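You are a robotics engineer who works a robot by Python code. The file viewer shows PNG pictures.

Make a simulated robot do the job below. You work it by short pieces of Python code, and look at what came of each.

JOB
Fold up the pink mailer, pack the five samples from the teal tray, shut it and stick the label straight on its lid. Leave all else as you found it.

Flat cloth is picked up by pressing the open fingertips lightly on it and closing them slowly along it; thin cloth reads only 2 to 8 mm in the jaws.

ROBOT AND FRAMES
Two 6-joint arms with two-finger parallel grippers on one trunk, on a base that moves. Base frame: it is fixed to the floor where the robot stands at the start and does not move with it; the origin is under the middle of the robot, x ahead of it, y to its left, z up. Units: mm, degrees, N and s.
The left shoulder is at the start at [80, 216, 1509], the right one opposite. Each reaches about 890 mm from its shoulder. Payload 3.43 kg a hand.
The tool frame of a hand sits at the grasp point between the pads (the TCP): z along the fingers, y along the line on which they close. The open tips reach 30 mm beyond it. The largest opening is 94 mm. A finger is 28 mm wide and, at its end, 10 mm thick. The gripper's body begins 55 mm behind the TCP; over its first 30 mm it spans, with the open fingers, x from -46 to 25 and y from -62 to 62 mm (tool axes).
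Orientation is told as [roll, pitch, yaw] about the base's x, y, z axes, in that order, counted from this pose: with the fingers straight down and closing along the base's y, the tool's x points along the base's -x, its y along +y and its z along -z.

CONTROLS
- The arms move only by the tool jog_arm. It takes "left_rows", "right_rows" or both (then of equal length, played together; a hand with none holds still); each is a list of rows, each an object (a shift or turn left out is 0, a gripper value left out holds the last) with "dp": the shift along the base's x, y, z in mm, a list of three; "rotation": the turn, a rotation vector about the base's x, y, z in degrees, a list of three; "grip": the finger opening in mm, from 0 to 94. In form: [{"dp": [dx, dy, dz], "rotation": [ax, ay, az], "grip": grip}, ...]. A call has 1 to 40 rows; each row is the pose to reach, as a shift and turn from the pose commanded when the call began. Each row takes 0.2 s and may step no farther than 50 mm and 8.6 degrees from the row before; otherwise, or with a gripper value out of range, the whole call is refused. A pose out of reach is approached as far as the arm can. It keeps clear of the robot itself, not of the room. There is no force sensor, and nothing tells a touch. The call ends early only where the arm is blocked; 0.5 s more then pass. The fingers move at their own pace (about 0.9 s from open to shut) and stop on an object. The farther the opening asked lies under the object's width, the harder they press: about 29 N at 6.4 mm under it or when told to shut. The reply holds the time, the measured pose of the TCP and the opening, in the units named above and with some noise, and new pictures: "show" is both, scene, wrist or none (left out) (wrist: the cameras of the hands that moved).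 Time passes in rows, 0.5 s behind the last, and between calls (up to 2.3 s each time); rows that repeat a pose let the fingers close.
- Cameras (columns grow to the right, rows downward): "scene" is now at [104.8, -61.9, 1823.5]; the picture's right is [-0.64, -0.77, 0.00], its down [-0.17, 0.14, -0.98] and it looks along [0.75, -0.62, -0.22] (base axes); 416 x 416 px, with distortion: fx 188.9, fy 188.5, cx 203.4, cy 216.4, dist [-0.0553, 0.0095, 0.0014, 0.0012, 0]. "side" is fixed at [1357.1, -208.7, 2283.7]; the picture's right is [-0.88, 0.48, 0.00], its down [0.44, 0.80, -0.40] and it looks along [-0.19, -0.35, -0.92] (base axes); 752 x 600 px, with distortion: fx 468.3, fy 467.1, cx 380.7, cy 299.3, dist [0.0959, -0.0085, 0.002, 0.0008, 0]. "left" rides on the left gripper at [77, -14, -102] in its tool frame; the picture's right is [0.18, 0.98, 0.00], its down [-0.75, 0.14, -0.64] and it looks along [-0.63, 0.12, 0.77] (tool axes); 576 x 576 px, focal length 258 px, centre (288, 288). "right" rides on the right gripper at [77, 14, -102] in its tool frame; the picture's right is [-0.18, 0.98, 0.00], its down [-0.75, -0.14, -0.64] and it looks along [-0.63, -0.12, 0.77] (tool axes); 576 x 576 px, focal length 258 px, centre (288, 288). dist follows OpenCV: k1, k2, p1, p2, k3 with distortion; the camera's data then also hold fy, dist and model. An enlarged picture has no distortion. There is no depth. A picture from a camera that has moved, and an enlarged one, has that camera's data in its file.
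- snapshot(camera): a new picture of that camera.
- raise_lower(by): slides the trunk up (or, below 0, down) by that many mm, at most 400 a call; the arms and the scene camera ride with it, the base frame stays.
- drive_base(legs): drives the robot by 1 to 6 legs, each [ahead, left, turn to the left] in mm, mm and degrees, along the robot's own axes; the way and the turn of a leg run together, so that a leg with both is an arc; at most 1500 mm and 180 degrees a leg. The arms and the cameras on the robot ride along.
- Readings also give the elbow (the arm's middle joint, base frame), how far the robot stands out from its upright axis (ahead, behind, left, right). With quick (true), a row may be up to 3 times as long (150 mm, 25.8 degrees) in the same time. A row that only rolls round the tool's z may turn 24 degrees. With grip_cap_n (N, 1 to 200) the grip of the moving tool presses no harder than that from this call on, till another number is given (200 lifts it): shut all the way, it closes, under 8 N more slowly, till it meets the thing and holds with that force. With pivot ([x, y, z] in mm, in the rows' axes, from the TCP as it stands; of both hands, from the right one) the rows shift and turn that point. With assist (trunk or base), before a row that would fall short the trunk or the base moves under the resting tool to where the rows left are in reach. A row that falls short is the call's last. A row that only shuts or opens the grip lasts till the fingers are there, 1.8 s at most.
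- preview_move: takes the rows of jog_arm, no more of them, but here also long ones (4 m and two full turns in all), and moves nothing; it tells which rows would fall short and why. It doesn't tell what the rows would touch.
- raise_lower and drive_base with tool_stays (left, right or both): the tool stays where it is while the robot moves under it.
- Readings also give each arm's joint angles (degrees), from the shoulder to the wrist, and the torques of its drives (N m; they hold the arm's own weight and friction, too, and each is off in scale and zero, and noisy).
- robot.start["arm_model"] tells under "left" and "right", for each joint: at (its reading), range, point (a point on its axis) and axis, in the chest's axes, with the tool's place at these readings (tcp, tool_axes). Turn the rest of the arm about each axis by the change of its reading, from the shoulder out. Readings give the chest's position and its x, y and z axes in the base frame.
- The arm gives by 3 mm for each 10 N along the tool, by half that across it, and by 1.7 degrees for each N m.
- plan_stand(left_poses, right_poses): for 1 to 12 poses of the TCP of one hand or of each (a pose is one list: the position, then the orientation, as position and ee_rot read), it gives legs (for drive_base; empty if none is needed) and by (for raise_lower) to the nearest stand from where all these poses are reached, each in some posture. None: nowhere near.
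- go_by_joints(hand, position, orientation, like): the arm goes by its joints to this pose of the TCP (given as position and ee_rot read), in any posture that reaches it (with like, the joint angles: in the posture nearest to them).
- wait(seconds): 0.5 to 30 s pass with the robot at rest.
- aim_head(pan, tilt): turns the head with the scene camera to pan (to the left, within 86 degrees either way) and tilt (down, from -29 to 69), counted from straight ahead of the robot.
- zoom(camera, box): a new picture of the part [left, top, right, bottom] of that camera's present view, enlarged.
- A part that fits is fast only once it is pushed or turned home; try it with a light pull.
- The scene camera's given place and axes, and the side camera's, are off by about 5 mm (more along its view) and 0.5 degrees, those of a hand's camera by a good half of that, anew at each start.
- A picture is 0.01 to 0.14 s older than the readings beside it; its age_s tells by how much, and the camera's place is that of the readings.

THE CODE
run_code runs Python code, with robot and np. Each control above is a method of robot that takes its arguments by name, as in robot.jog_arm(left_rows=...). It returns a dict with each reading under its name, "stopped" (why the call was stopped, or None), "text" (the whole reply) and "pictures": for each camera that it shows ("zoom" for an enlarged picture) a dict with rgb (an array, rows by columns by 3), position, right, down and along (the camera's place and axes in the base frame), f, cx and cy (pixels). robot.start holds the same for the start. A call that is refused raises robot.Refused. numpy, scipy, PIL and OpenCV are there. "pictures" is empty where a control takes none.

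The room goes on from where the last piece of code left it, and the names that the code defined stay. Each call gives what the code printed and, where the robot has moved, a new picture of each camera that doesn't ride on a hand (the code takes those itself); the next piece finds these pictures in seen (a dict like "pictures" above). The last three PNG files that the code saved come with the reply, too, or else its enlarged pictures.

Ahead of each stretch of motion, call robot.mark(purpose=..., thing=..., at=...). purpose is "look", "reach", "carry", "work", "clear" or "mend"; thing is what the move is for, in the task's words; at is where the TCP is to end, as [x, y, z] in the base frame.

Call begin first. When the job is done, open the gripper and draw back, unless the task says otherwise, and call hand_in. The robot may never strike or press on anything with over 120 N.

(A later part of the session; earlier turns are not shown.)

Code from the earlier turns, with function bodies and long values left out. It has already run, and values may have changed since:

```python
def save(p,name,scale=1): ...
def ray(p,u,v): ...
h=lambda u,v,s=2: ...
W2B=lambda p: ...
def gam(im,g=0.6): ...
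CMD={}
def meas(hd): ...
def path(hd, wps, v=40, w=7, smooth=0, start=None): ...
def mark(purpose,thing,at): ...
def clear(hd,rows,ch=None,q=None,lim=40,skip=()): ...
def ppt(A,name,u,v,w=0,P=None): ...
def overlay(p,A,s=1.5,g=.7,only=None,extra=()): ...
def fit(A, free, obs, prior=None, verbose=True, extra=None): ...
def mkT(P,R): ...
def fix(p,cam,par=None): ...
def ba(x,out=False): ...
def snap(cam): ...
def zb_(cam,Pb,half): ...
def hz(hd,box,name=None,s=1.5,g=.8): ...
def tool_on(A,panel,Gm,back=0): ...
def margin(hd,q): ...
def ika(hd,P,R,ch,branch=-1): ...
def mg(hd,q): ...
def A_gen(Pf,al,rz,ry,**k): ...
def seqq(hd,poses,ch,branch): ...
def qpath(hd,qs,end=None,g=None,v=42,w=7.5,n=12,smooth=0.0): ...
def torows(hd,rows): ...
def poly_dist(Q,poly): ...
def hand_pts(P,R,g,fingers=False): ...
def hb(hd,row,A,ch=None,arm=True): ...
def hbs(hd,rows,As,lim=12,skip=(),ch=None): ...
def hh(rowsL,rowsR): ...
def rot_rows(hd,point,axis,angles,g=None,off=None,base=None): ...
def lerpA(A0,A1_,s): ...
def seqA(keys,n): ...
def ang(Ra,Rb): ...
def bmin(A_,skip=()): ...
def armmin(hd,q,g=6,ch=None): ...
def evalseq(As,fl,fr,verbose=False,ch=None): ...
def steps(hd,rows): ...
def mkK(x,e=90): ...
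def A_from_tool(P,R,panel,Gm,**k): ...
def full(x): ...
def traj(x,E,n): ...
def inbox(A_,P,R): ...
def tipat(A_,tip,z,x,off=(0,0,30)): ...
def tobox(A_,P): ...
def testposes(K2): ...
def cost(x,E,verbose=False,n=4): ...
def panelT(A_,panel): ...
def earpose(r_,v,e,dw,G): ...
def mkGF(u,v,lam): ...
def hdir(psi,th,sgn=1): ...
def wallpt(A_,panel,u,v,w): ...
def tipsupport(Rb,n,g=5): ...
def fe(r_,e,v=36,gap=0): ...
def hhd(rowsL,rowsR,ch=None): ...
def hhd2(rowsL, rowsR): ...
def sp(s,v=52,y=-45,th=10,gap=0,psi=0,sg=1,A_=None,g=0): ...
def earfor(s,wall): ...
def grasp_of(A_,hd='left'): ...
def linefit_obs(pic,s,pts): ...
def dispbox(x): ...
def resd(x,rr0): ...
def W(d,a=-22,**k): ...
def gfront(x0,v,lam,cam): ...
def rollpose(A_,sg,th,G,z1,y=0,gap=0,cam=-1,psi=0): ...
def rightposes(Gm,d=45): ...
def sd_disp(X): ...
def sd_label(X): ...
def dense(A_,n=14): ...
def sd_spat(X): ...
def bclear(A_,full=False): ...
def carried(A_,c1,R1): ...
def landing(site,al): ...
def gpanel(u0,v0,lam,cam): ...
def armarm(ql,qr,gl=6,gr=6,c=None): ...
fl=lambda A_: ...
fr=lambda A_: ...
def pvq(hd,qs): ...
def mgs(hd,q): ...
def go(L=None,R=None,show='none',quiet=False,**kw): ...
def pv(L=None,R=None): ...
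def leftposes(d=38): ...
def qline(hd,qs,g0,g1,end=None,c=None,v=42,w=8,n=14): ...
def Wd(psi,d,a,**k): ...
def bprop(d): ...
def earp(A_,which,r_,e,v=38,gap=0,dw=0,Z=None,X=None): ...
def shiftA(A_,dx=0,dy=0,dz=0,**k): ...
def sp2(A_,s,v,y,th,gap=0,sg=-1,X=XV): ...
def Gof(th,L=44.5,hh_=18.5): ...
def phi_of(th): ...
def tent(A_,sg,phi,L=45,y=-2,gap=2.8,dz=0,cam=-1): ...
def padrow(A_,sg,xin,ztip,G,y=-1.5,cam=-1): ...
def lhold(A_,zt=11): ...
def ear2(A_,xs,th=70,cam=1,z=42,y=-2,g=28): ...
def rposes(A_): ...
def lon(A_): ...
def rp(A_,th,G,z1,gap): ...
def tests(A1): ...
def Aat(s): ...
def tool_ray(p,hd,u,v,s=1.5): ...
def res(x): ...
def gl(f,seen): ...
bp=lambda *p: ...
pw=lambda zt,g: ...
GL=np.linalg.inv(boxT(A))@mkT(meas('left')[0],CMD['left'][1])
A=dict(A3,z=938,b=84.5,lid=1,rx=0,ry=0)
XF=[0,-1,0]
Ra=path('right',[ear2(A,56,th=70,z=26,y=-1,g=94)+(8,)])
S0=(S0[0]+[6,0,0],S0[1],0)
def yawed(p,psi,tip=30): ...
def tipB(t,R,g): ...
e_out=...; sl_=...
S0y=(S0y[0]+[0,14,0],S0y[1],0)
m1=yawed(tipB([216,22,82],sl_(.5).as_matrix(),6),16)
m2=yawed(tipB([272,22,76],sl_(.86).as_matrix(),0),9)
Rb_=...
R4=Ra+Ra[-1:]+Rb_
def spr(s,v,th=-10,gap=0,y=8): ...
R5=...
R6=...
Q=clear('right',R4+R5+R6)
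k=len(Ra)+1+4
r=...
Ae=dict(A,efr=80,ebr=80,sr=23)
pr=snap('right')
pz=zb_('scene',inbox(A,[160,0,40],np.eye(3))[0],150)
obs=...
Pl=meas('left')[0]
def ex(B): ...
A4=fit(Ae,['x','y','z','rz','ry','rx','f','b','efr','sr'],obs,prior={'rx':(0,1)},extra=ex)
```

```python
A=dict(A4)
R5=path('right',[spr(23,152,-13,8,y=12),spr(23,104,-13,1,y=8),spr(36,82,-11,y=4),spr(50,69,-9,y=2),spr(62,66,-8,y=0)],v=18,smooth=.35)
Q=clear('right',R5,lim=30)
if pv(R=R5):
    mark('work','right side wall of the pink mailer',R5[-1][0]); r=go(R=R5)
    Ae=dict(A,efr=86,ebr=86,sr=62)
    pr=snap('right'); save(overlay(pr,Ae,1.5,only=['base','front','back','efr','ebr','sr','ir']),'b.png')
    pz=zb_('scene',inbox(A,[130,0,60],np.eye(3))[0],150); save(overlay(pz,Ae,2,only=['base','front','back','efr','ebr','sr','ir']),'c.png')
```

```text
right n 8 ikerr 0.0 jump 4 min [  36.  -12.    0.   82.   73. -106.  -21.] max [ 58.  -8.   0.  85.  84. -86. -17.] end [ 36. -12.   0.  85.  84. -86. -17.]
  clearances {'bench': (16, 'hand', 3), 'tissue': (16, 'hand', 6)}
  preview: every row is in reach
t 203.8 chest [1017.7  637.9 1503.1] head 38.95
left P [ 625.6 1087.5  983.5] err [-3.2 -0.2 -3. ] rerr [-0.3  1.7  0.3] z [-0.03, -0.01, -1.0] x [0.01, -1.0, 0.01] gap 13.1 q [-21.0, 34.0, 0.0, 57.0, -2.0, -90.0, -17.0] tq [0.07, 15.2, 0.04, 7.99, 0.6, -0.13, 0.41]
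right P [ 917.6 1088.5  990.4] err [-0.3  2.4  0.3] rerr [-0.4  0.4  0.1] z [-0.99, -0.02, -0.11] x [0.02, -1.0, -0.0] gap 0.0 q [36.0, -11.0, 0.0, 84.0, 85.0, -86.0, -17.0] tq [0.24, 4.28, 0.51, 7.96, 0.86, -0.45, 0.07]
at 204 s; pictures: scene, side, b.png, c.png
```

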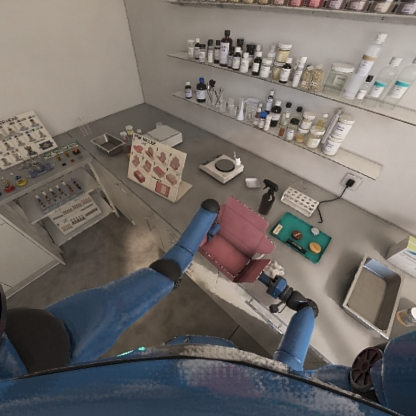

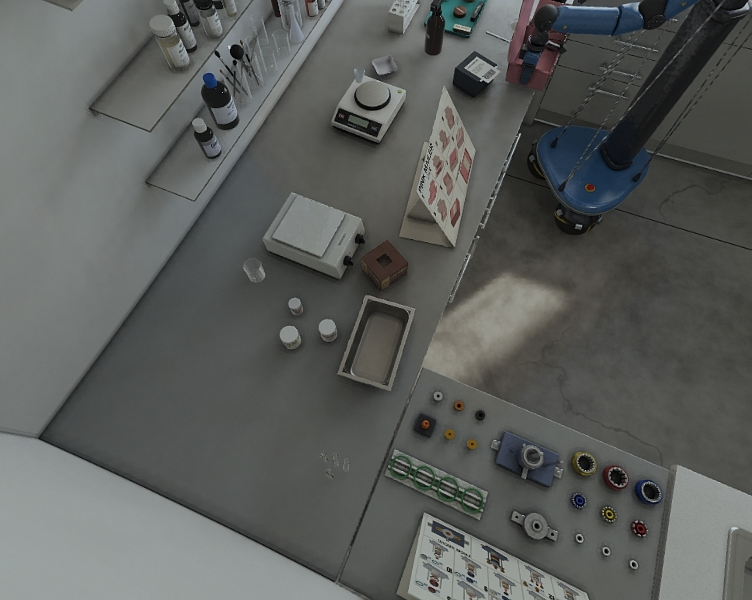

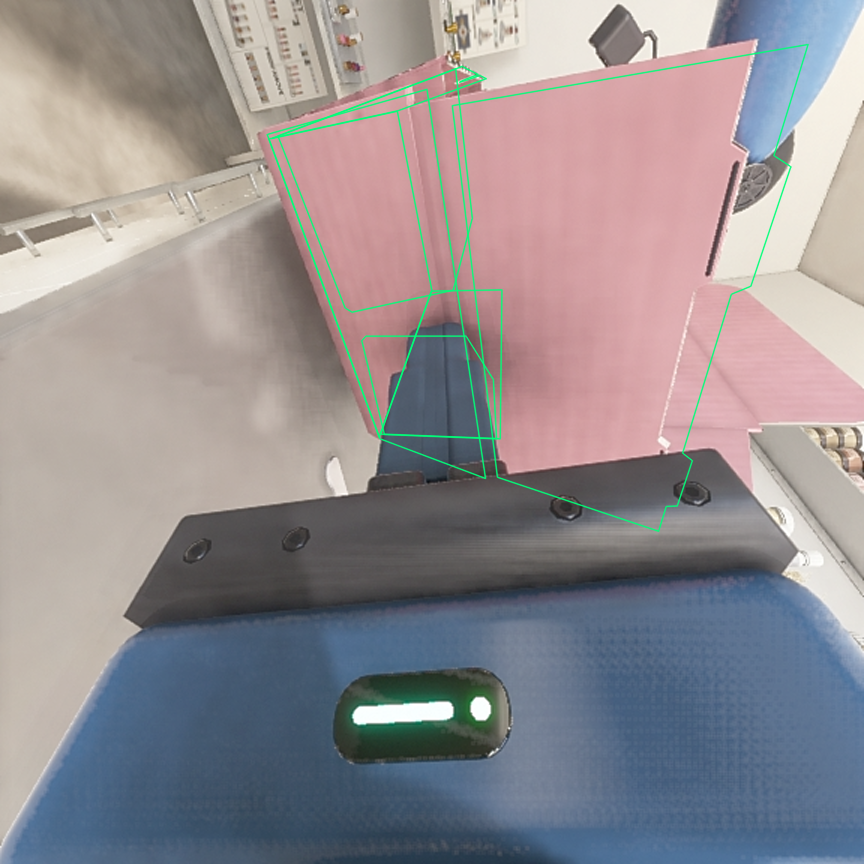

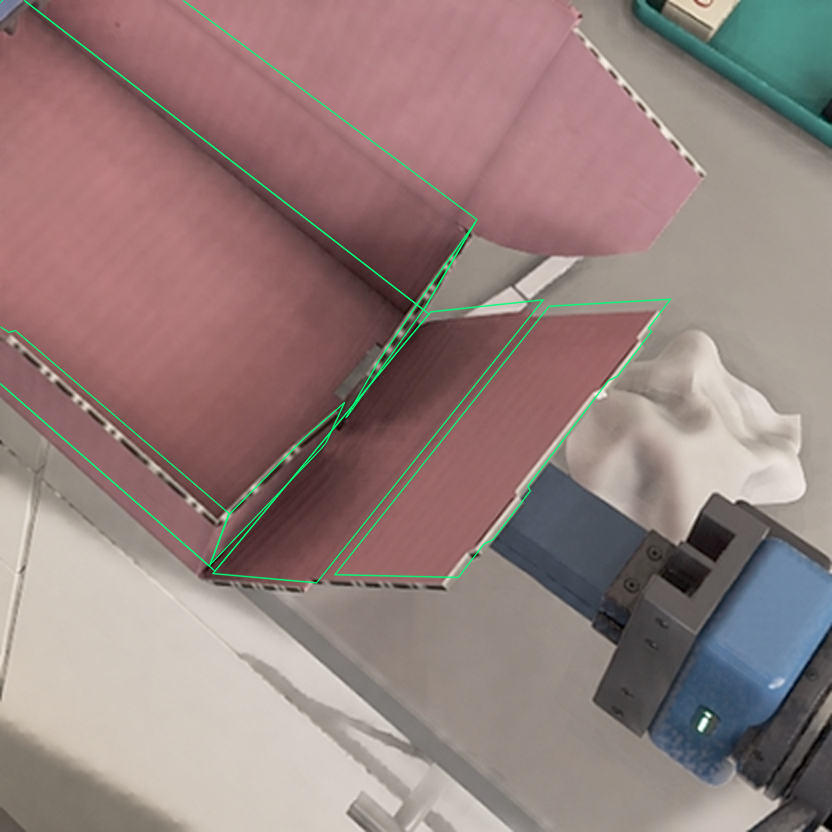

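```python
obs=[(pr,1.5,756,40,'ir',65.7,68.3),(pr,1.5,259,132,'base',112.6,-73),(pr,1.5,370,432,'base',112.6,73),(pr,1.5,410,86,'sr',73,72.2),(pr,1.5,448,58,'front',-110,70.6),
     (pz,2,219,521,'front',-110,70.6),(pz,2,470,232,'back',110,70.6),(pz,2,208,577,'base',112.6,-73),(pz,2,446,586,'ir',65.7,68.3),(pz,2,658,311,'ir',-65.7,68.3),(pz,2,306,588,'sr',73,72.2),(pz,2,535,311,'sr',-73,72.2)]
Pl=meas('left')[0]
A4=fit(Ae,['x','y','z','rz','ry','rx','f','b','sr'],obs,prior={'rx':(0,1)},extra=ex)
save(overlay(pr,A4,1.5,only=['base','front','back','sr','ir']),'b.png')
print(tobox(A4,meas('right')[0]).round(1),tobox(A4,Pl).round(1))
```

```text
{'x': 734.7, 'y': 1082.8, 'z': 932.8, 'rz': 0.3, 'ry': 2.7, 'rx': 0.2, 'f': 84.8, 'b': 84.3, 'sr': 62.5} res [1.4 1.2 1.3 1.1 0.7 0.1 0.7 2.6 0.6 1.1 0.3 1. ]
[180.    4.9  66.1] [-111.3    5.4   45.5]
at 204 s; pictures: b.png
```

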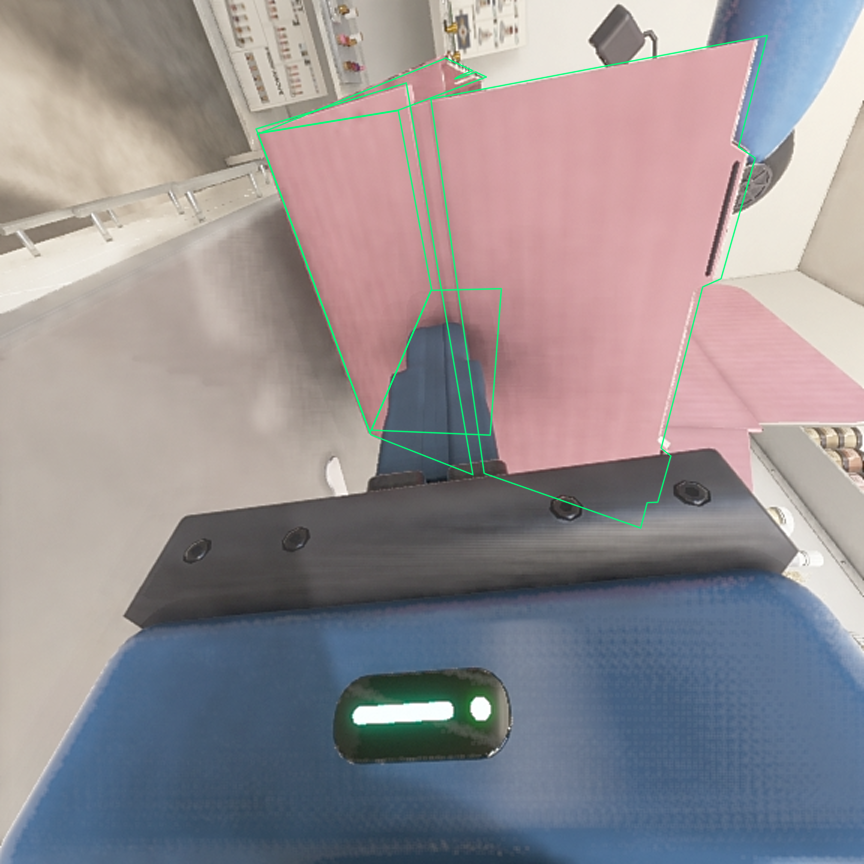

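```python
A=dict(A4)
R6=path('right',[spr(75,60,-7,y=0)+(12,),rp(A,6,0,55,3)+(10,),rp(A,6,25,54,5),rp(A,6,63,54,1.5)]+[rp(A,th,Gof(th)+4*th/90,54,0) for th in (14,22,30)],v=14,w=6)
Q=clear('right',R6,lim=30)
if pv(R=R6):
    r=go(R=R6)
    Ae=dict(A,efr=90,ebr=90,sr=90,pr=25,ir=25)
    pr=snap('right'); save(overlay(pr,Ae,1.5,only=['base','front','sr','pr','ir']),'b.png')
    pz=zb_('scene',inbox(A,[100,0,70],np.eye(3))[0],130); save(overlay(pz,Ae,2,only=['base','front','back','sr','ir']),'c.png')
```

```text
right n 10 ikerr 0.0 jump 7 min [ 19. -15.   0.  81.  61. -84. -20.] max [ 33. -11.   0. 106.  90. -73.  11.] end [ 19. -15.   0. 106.  61. -73.  11.]
  clearances {'tissue': (21, 'hand', 0), 'bench': (25, 'hand', 2)}
  preview: every row is in reach
t 206.4 chest [1018.   638.1 1503.1] head 38.96
left P [ 625.2 1087.6  983.9] err [-3.6 -0.  -2.6] rerr [-0.1  1.   0.5] z [-0.02, -0.0, -1.0] x [0.01, -1.0, 0.0] gap 12.9 q [-21.0, 34.0, 0.0, 57.0, -1.0, -90.0, -18.0] tq [-1.15, 13.94, 0.14, 6.78, 0.49, -0.35, 0.26]
right P [ 863.2 1084.6 1023. ] err [-0.3  2.9  0.8] rerr [-0.1  0.9 -0.1] z [-0.9, -0.0, -0.44] x [0.0, -1.0, -0.0] gap 65.1 q [20.0, -14.0, 0.0, 106.0, 62.0, -74.0, 10.0] tq [-0.14, 5.48, 0.56, 9.71, 1.21, 0.43, 0.01]
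at 206 s; pictures: scene, side, b.png, c.png
```

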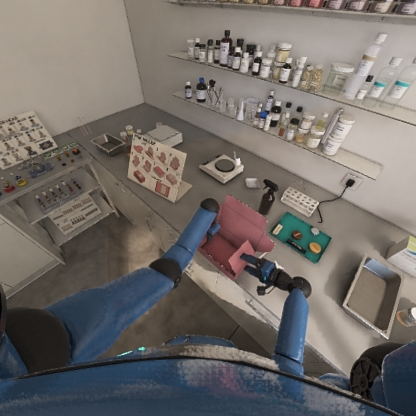

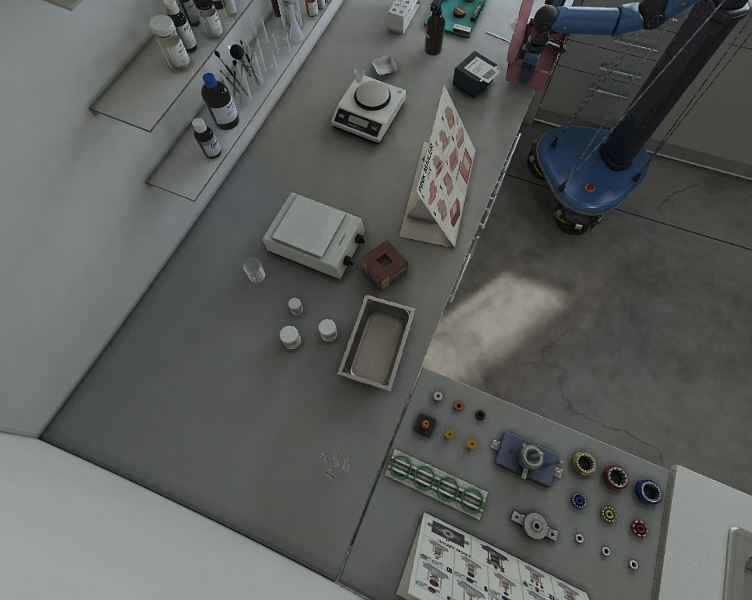

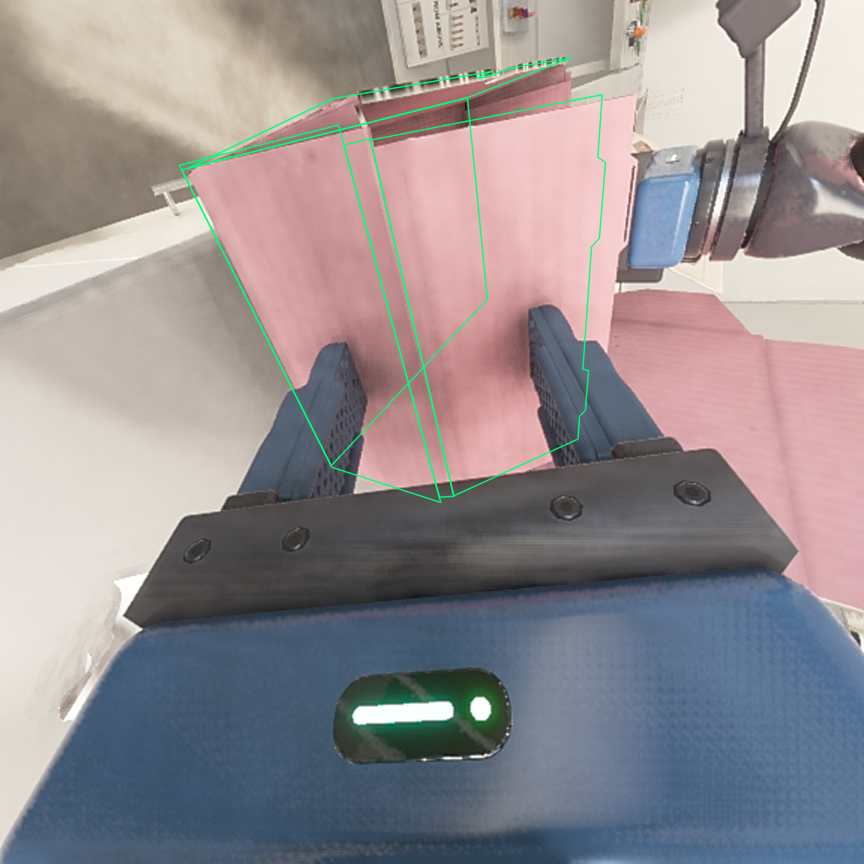

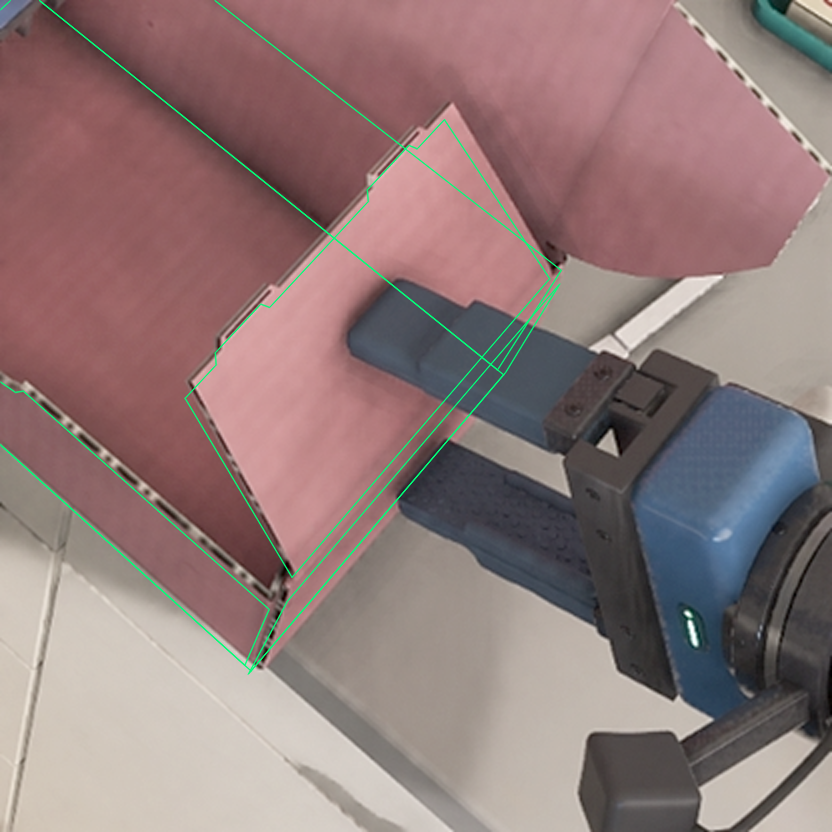

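```python
for u,v in[(290,650),(510,830)]:
    oo,d=ray(pz,*h(u,v,2)); print('edge',W2B(oo+d*(900-oo[2])/d[2]).round())
obs=[(pr,1.5,637,96,'ir',65.7,68.3),(pr,1.5,187,172,'base',112.6,-73),(pr,1.5,356,128,'sr',73,72.2),(pr,1.5,357,96,'front',-110,70.6),
     (pz,2,274,594,'front',-110,70.6),(pz,2,558,256,'back',110,70.6),(pz,2,260,667,'base',112.6,-73),(pz,2,191,383,'ir',65.7,68.3),(pz,2,452,103,'ir',-65.7,68.3),(pz,2,292,574,'ir',68.7,0)]
Pl=meas('left')[0]
A4=fit(Ae,['x','y','z','rz','ry','rx','f','b','sr','ir'],obs,prior={'rx':(0,1)},extra=ex)
print(tobox(A4,meas('right')[0]).round(1),tobox(A4,Pl).round(1), tobox(A4,CMD['right'][0]).round(1), rp(dict(A4,x=0,y=0,z=0,rx=0,ry=0,rz=0),30,65,54,0)[0].round(1))
print(CMD['left'][0].round(1))
```

```text
edge [ 850. 1036.  900.]
edge [ 937. 1039.  900.]
{'x': 735.4, 'y': 1083.6, 'z': 935.8, 'rz': 0.9, 'ry': 0.9, 'rx': 0.5, 'f': 84.9, 'b': 86.0, 'sr': 89.7, 'ir': 20.7} res [1.3 1.1 1.3 1.  0.8 0.4 0.8 1.4 0.2 3. ]
[126.4  -0.3  89.2] [-110.8    6.2   46.3] [126.6  -3.2  88.4] [123.3  -1.5  97.1]
[ 628.8 1087.7  986.5]
at 206 s; pictures: none, as the robot has not moved
```

```python
A=dict(A4); AF=dict(A,x=732.5,y=1096,z=901,rx=0,ry=0,rz=0); AFa=dict(AF,x=730.5)
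ths=np.linspace(30,78,10)[1:]; sv=(1-np.cos(np.linspace(0,np.pi,10)[1:]))/2
L0_=CMD['left']; Lf=lon(AF); Lf=(Lf[0]+[0,0,.5],Lf[1])
L7=[(L0_[0]+(Lf[0]-L0_[0])*np.array([min(1,s*1.3),min(1,s*1.3),s]),Lf[1],0) for s in sv]
As=[]
for s in sv:
    a=lerpA(A,AFa,s); b=lerpA(A,AFa,min(1,s*1.3)); As.append(dict(a,x=b['x'],y=b['y']))
R7=[rollpose(a,1,th,Gof(th)+4*th/90,47+7*min(1,(th-30)/35),y=-3,gap=1.0*(1-s)) for a,th,s in zip(As,ths,sv)]
print(np.linalg.norm(R7[0][0]-CMD['right'][0]).round(1), bclear(dict(AFa,sr=90,pr=60,ir=50),True))
clear('right',R7,lim=30); clear('left',L7,lim=20); hhd2(L7,R7); hbs('right',R7,[dict(a,ir=60,pr=60) for a in As],lim=12,skip=[('ir','fing'),('sr','fing'),('pr','fing')])
if pv(L7,R7):
    r=go(L=L7,R=R7); A=dict(AFa)
    Ae=dict(A,efr=90,ebr=90,sr=90,pr=55,ir=52)
    pr=snap('right'); save(overlay(pr,Ae,1.5,only=['base','front','sr','pr','ir']),'b.png')
    pz=zb_('scene',inbox(A,[60,0,70],np.eye(3))[0],150); save(overlay(pz,Ae,2,only=['base','front','back','sr','ir']),'c.png')
    pd=zb_('side',[640,1170,960],90); save(gam(pd,.6),'a.png')
```

```text
5.1 {'disp': (29, 'lid'), 'label': (0, 'dl'), 'spat': (5, 'base')}
right n 9 ikerr 0.0 jump 10 min [ -7. -14.   0. 102.   8. -96.  18.] max [ 15.   3.   0. 111.  52. -75.  48.] end [ -7.   3.   0. 102.   8. -96.  48.]
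  clearances {}
left n 9 ikerr 0.0 jump 4 min [-21.  34.   0.  39.  -0. -91. -18.] max [-21.  40.   0.  57.  -0. -79. -18.] end [-21.  40.   0.  39.  -0. -79. -18.]
  clearances {}
   L-R {}
   right to blank {('efr', 'fing'): (3.5, 8), ('ebr', 'fing'): (4.0, 8)}
  preview: every row is in reach
t 208.5 chest [1017.7  635.2 1502.5] head 38.96
left P [ 619.9 1101.5  947.5] err [-3.4 -0.2  0.5] rerr [0.1 0.5 0.2] z [-0.01, 0.0, -1.0] x [0.0, -1.0, -0.0] gap 12.9 q [-21.0, 40.0, 0.0, 38.0, -0.0, -79.0, -18.0] tq [-2.83, 13.39, 0.12, 5.62, 0.86, -0.11, 0.35]
right P [ 827.3 1095.2  992. ] err [0.4 2.2 2.7] rerr [ 0.   0.7 -0.5] z [-0.22, 0.0, -0.98] x [-0.01, -1.0, 0.0] gap 48.2 q [-6.0, 3.0, 0.0, 103.0, 9.0, -96.0, 47.0] tq [-1.33, 9.98, 0.64, 6.56, 0.77, 1.01, 0.07]
at 209 s; pictures: scene, side, b.png, c.png, a.png
```

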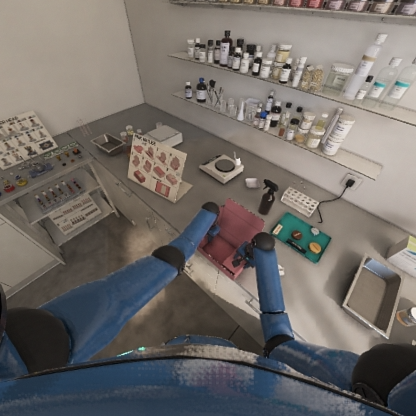

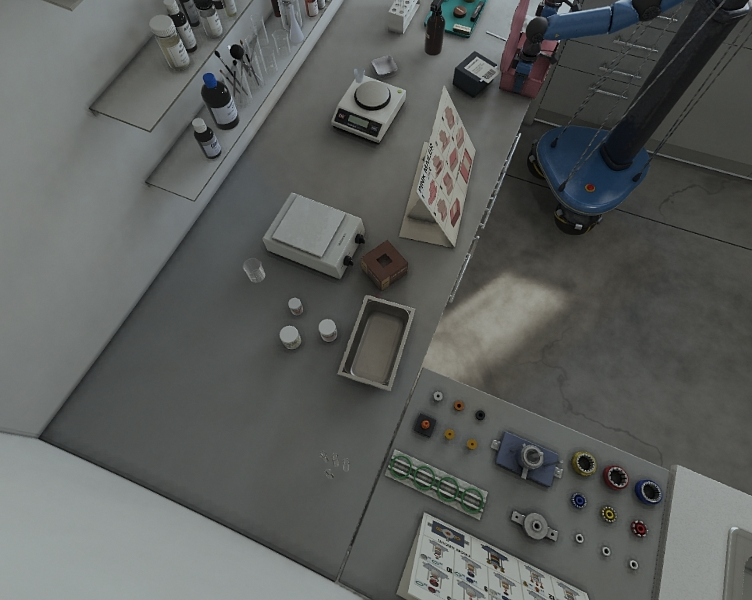

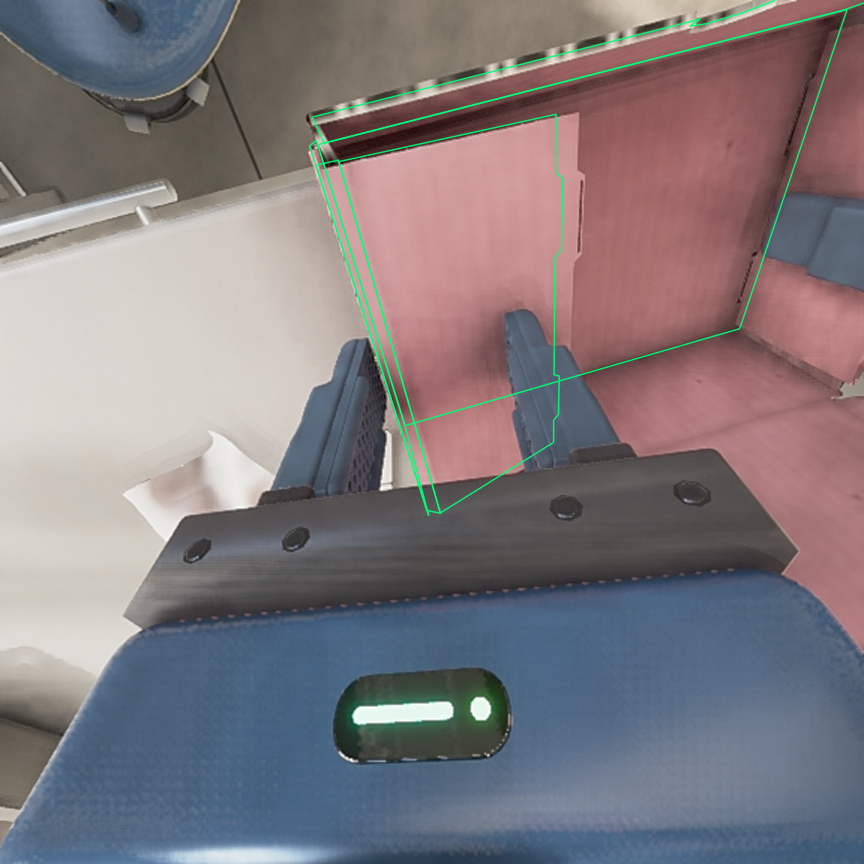

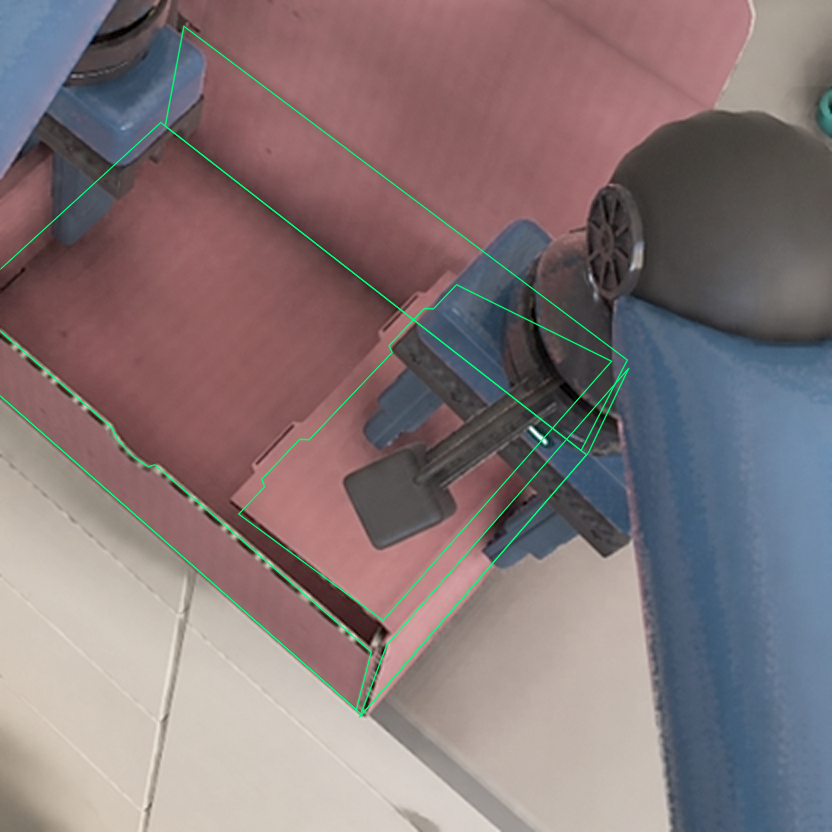

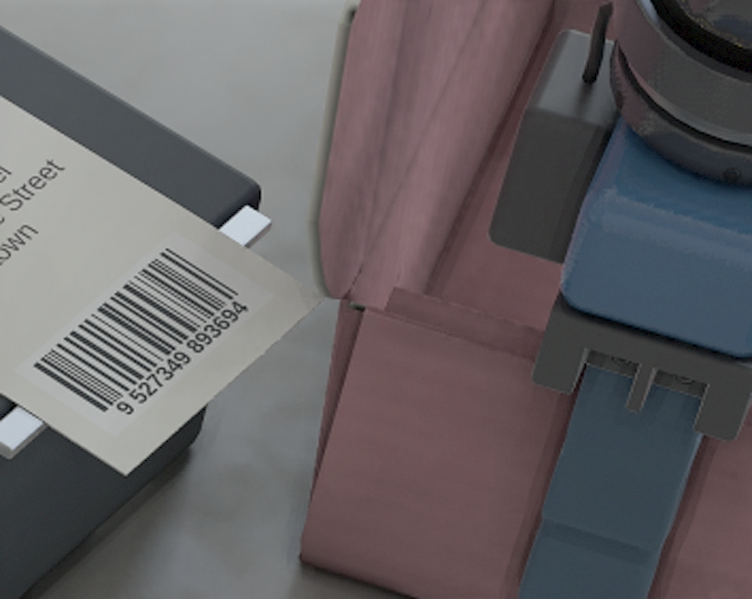

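```python
A=dict(A,x=730.0,y=1096)
def rq(th,G,z1,gap): return rollpose(A,1,th,G,z1,y=-3,gap=gap)
R8=path('right',[rq(77,47,46,1.5),rq(77,45,38,1.5),rq(80,42,29,1.5),rq(86,37,20,2.5),rq(90,31,14,3.5)],v=6,w=4)
clear('right',R8,lim=10); hhd2([(*CMD['left'],13)],R8)
if pv(R=R8):
    r=go(R=R8)
    Ae=dict(A,efr=90,ebr=90,sr=90,pr=85,ir=76)
    pr=snap('right'); save(overlay(pr,Ae,1.5,only=['base','front','sr','pr','ir']),'b.png')
    p1=hz('right',[190,70,330,210],'a.png')
```

```text
right n 8 ikerr 0.0 jump 2 min [-10.   2.   0.  90.   0. -97.  46.] max [ -6.   7.   0. 102.   9. -93.  49.] end [-10.   7.   0.  90.   0. -97.  49.]
  clearances {}
   L-R {}
  preview: every row is in reach
t 210.6 chest [1017.5  635.7 1503.4] head 38.94
left P [ 622.7 1101.6  947.1] err [-0.6 -0.   0.1] rerr [-0.   0.6  0.2] z [-0.01, -0.0, -1.0] x [0.0, -1.0, 0.0] gap 12.9 q [-21.0, 40.0, 0.0, 38.0, -0.0, -79.0, -18.0] tq [-1.19, 13.65, 0.32, 5.13, 0.24, -0.39, 0.38]
right P [ 833.1 1095.1  947. ] err [1.5 2.1 2. ] rerr [-0.3  0.5 -0.1] z [-0.01, -0.01, -1.0] x [-0.0, -1.0, 0.01] gap 29.9 q [-10.0, 7.0, 0.0, 91.0, 0.0, -97.0, 49.0] tq [-0.9, 12.63, 0.78, 8.86, 0.61, 1.22, 0.12]
at 211 s; pictures: scene, side, b.png, a.png
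```

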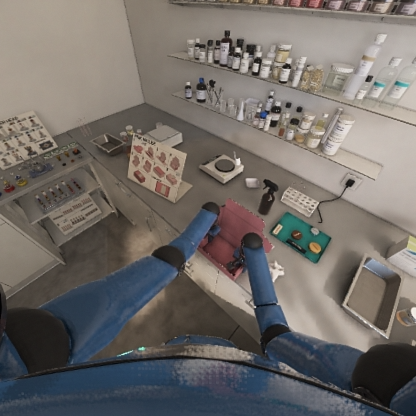

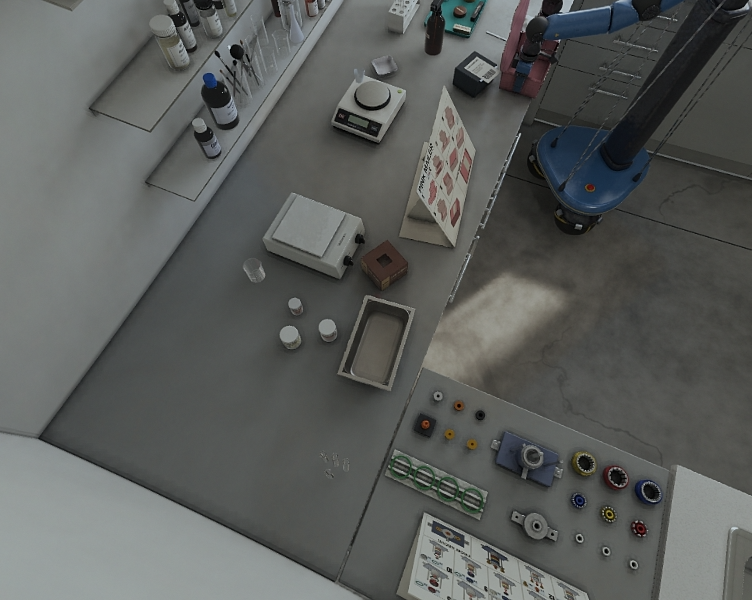

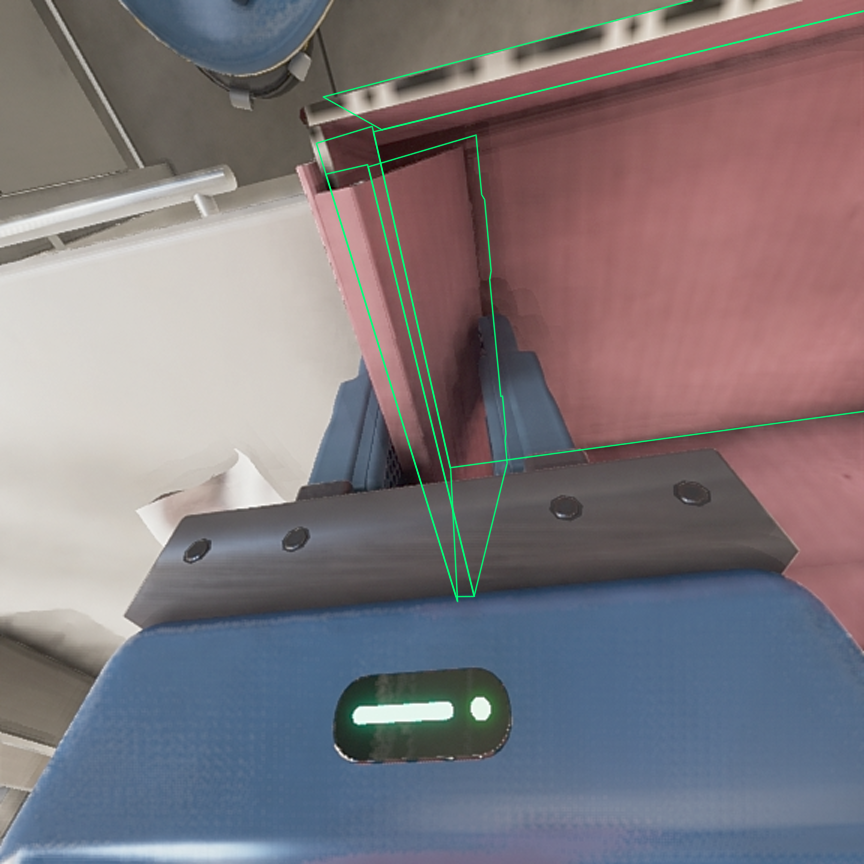

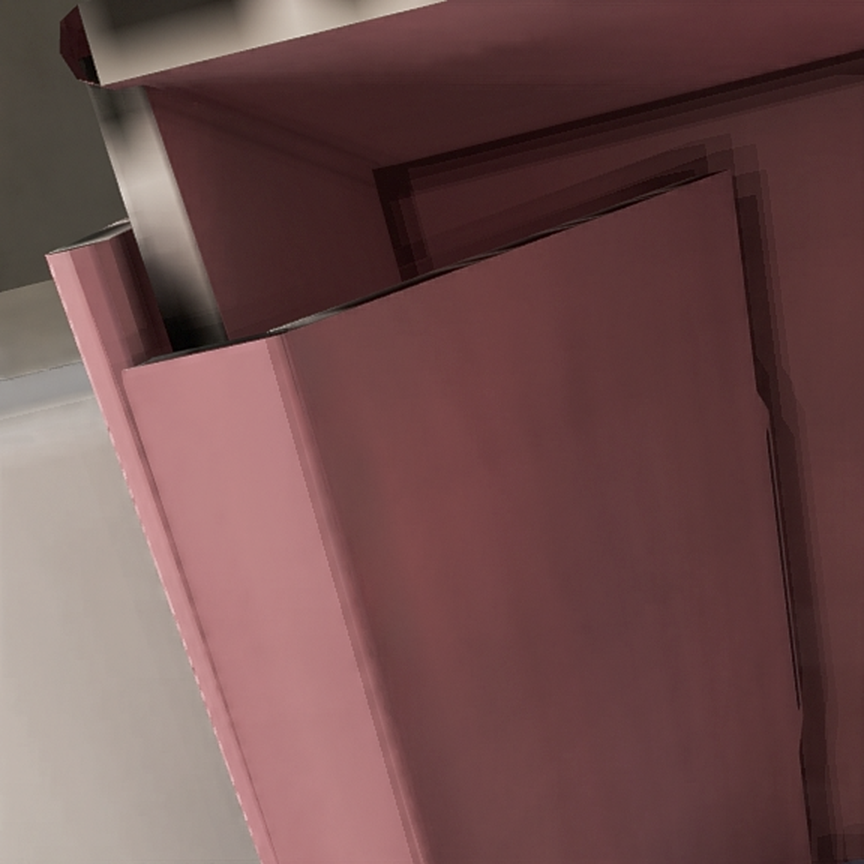

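```python
A=dict(A,x=731.5)
def pq(xin,zt,G,g=None): p=padrow(A,1,xin,zt,G,y=-3); return (p[0],p[1],G if g is None else g)
rows=[pq(90,15.5,25),pq(95,16.5,20),pq(99,17.5,16,12),pq(101.5,18,13,0),pq(101.5,18,13,0)]
r=go(R=rows,grip_cap_n=200)
Ae=dict(A,efr=90,ebr=90,sr=90,pr=90,ir=90)
pr=snap('right'); save(overlay(pr,Ae,1.5,only=['base','front','sr','pr']),'b.png')
p1=hz('right',[190,70,330,210],'a.png')
```

```text
t 212.6 chest [1017.3  637.6 1502.9] head 38.95
left P [ 621.5 1102.4  947.7] err [-1.8  0.7  0.7] rerr [-0.   0.6  0.2] z [-0.01, -0.0, -1.0] x [0.0, -1.0, 0.0] gap 12.9 q [-21.0, 40.0, 0.0, 39.0, -1.0, -79.0, -18.0] tq [-1.23, 12.3, -0.17, 5.74, 0.62, -0.17, 0.39]
right P [ 840.5 1094.2  947.1] err [ 1.   1.2 -1.9] rerr [-0.2  0.2 -0.2] z [-0.0, -0.0, -1.0] x [-0.0, -1.0, 0.0] gap 12.8 q [-9.0, 6.0, 0.0, 92.0, 0.0, -98.0, 49.0] tq [-1.1, 15.22, 0.64, 10.95, 0.75, 1.0, 0.06]
at 213 s; pictures: scene, side, b.png, a.png
```

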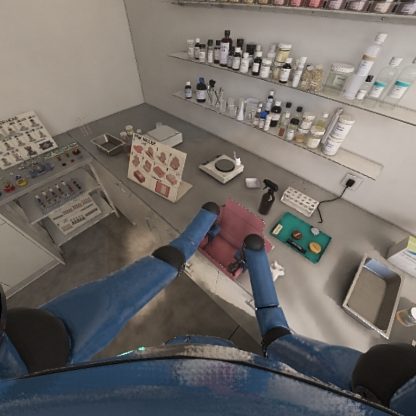

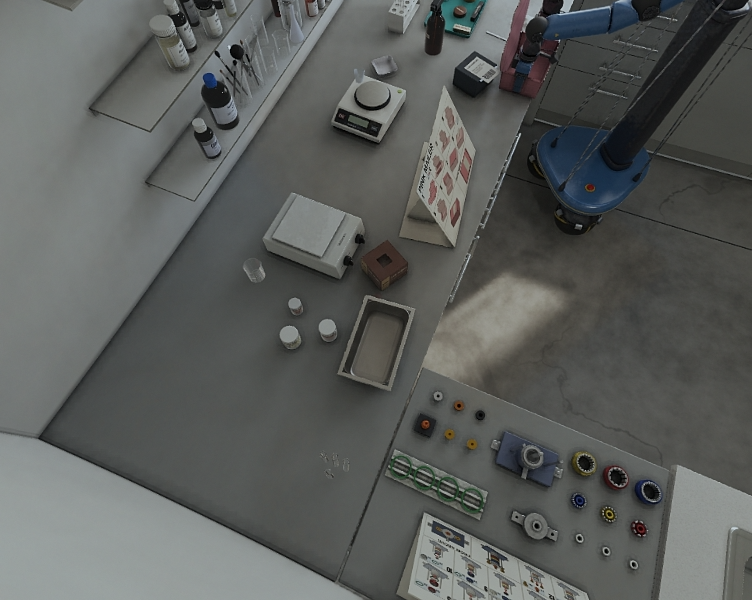

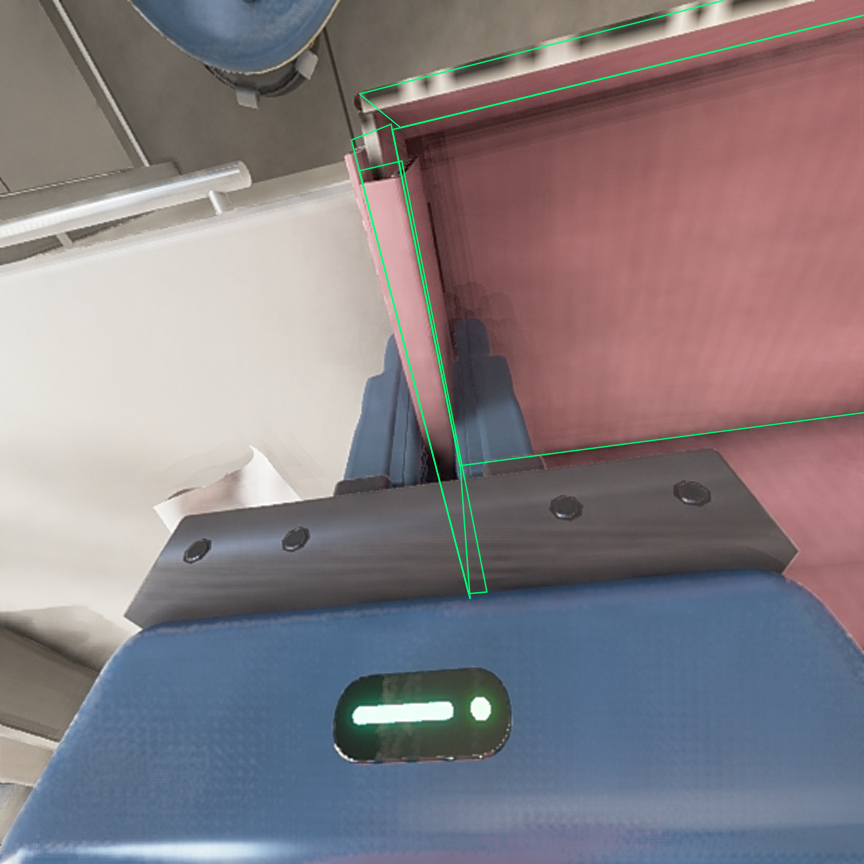

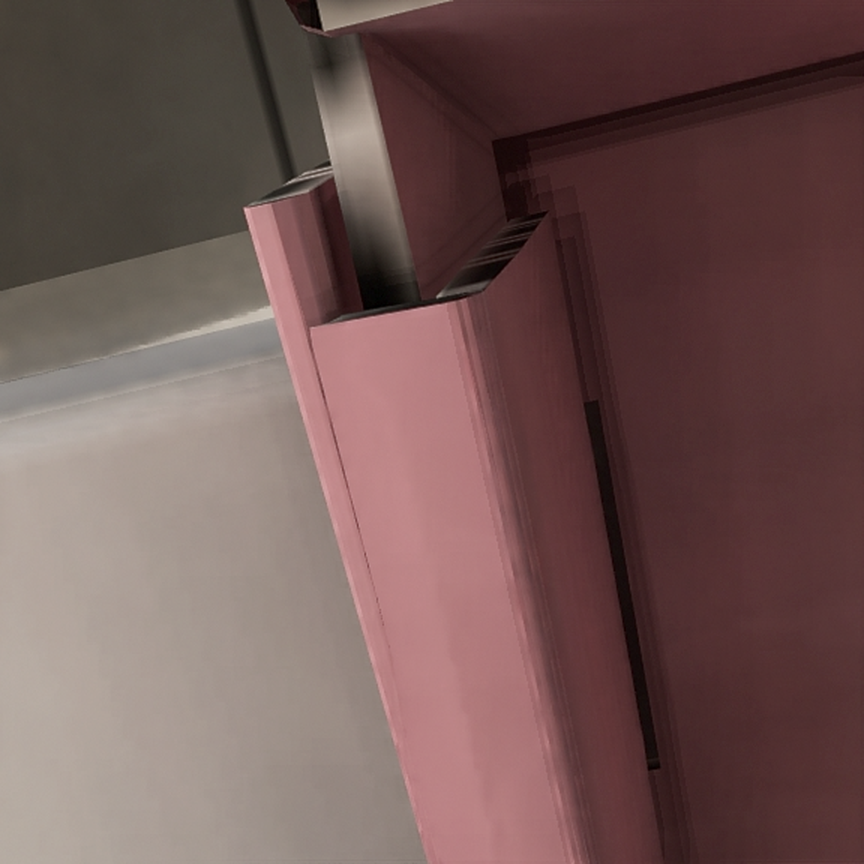

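```python
rows=[pq(102,z,13,0) for z in (16,16,12,8,4,4)]
r=go(R=rows,grip_cap_n=12)
pz1=zb_('right',inbox(A,[-105,-20,8],np.eye(3))[0],45); save(gam(pz1,.6),'a.png',1.5)
pz2=zb_('left',inbox(A,[105,-20,8],np.eye(3))[0],45); save(gam(pz2,.6),'b.png',1.5)
p1=hz('right',[190,70,330,210],'c.png')
```

```text
t 214.2 chest [1016.9  635.3 1503.5] head 38.96
left P [ 621.  1101.6  947.1] err [-2.3 -0.   0.1] rerr [-0.1  0.6  0.4] z [-0.01, -0.0, -1.0] x [0.01, -1.0, 0.0] gap 12.9 q [-21.0, 40.0, 0.0, 38.0, -1.0, -78.0, -18.0] tq [-1.95, 12.71, 0.26, 5.53, 0.73, -0.47, 0.12]
right P [ 839.8 1094.9  939.4] err [-0.2  1.9  4.4] rerr [ 0.4  0.3 -0.1] z [-0.01, 0.01, -1.0] x [-0.0, -1.0, -0.01] gap 14.2 q [-10.0, 6.0, 0.0, 91.0, -0.0, -96.0, 49.0] tq [-0.91, 8.73, 0.53, 5.19, 1.09, 1.64, 0.14]
at 214 s; pictures: scene, side, a.png, b.png, c.png
```

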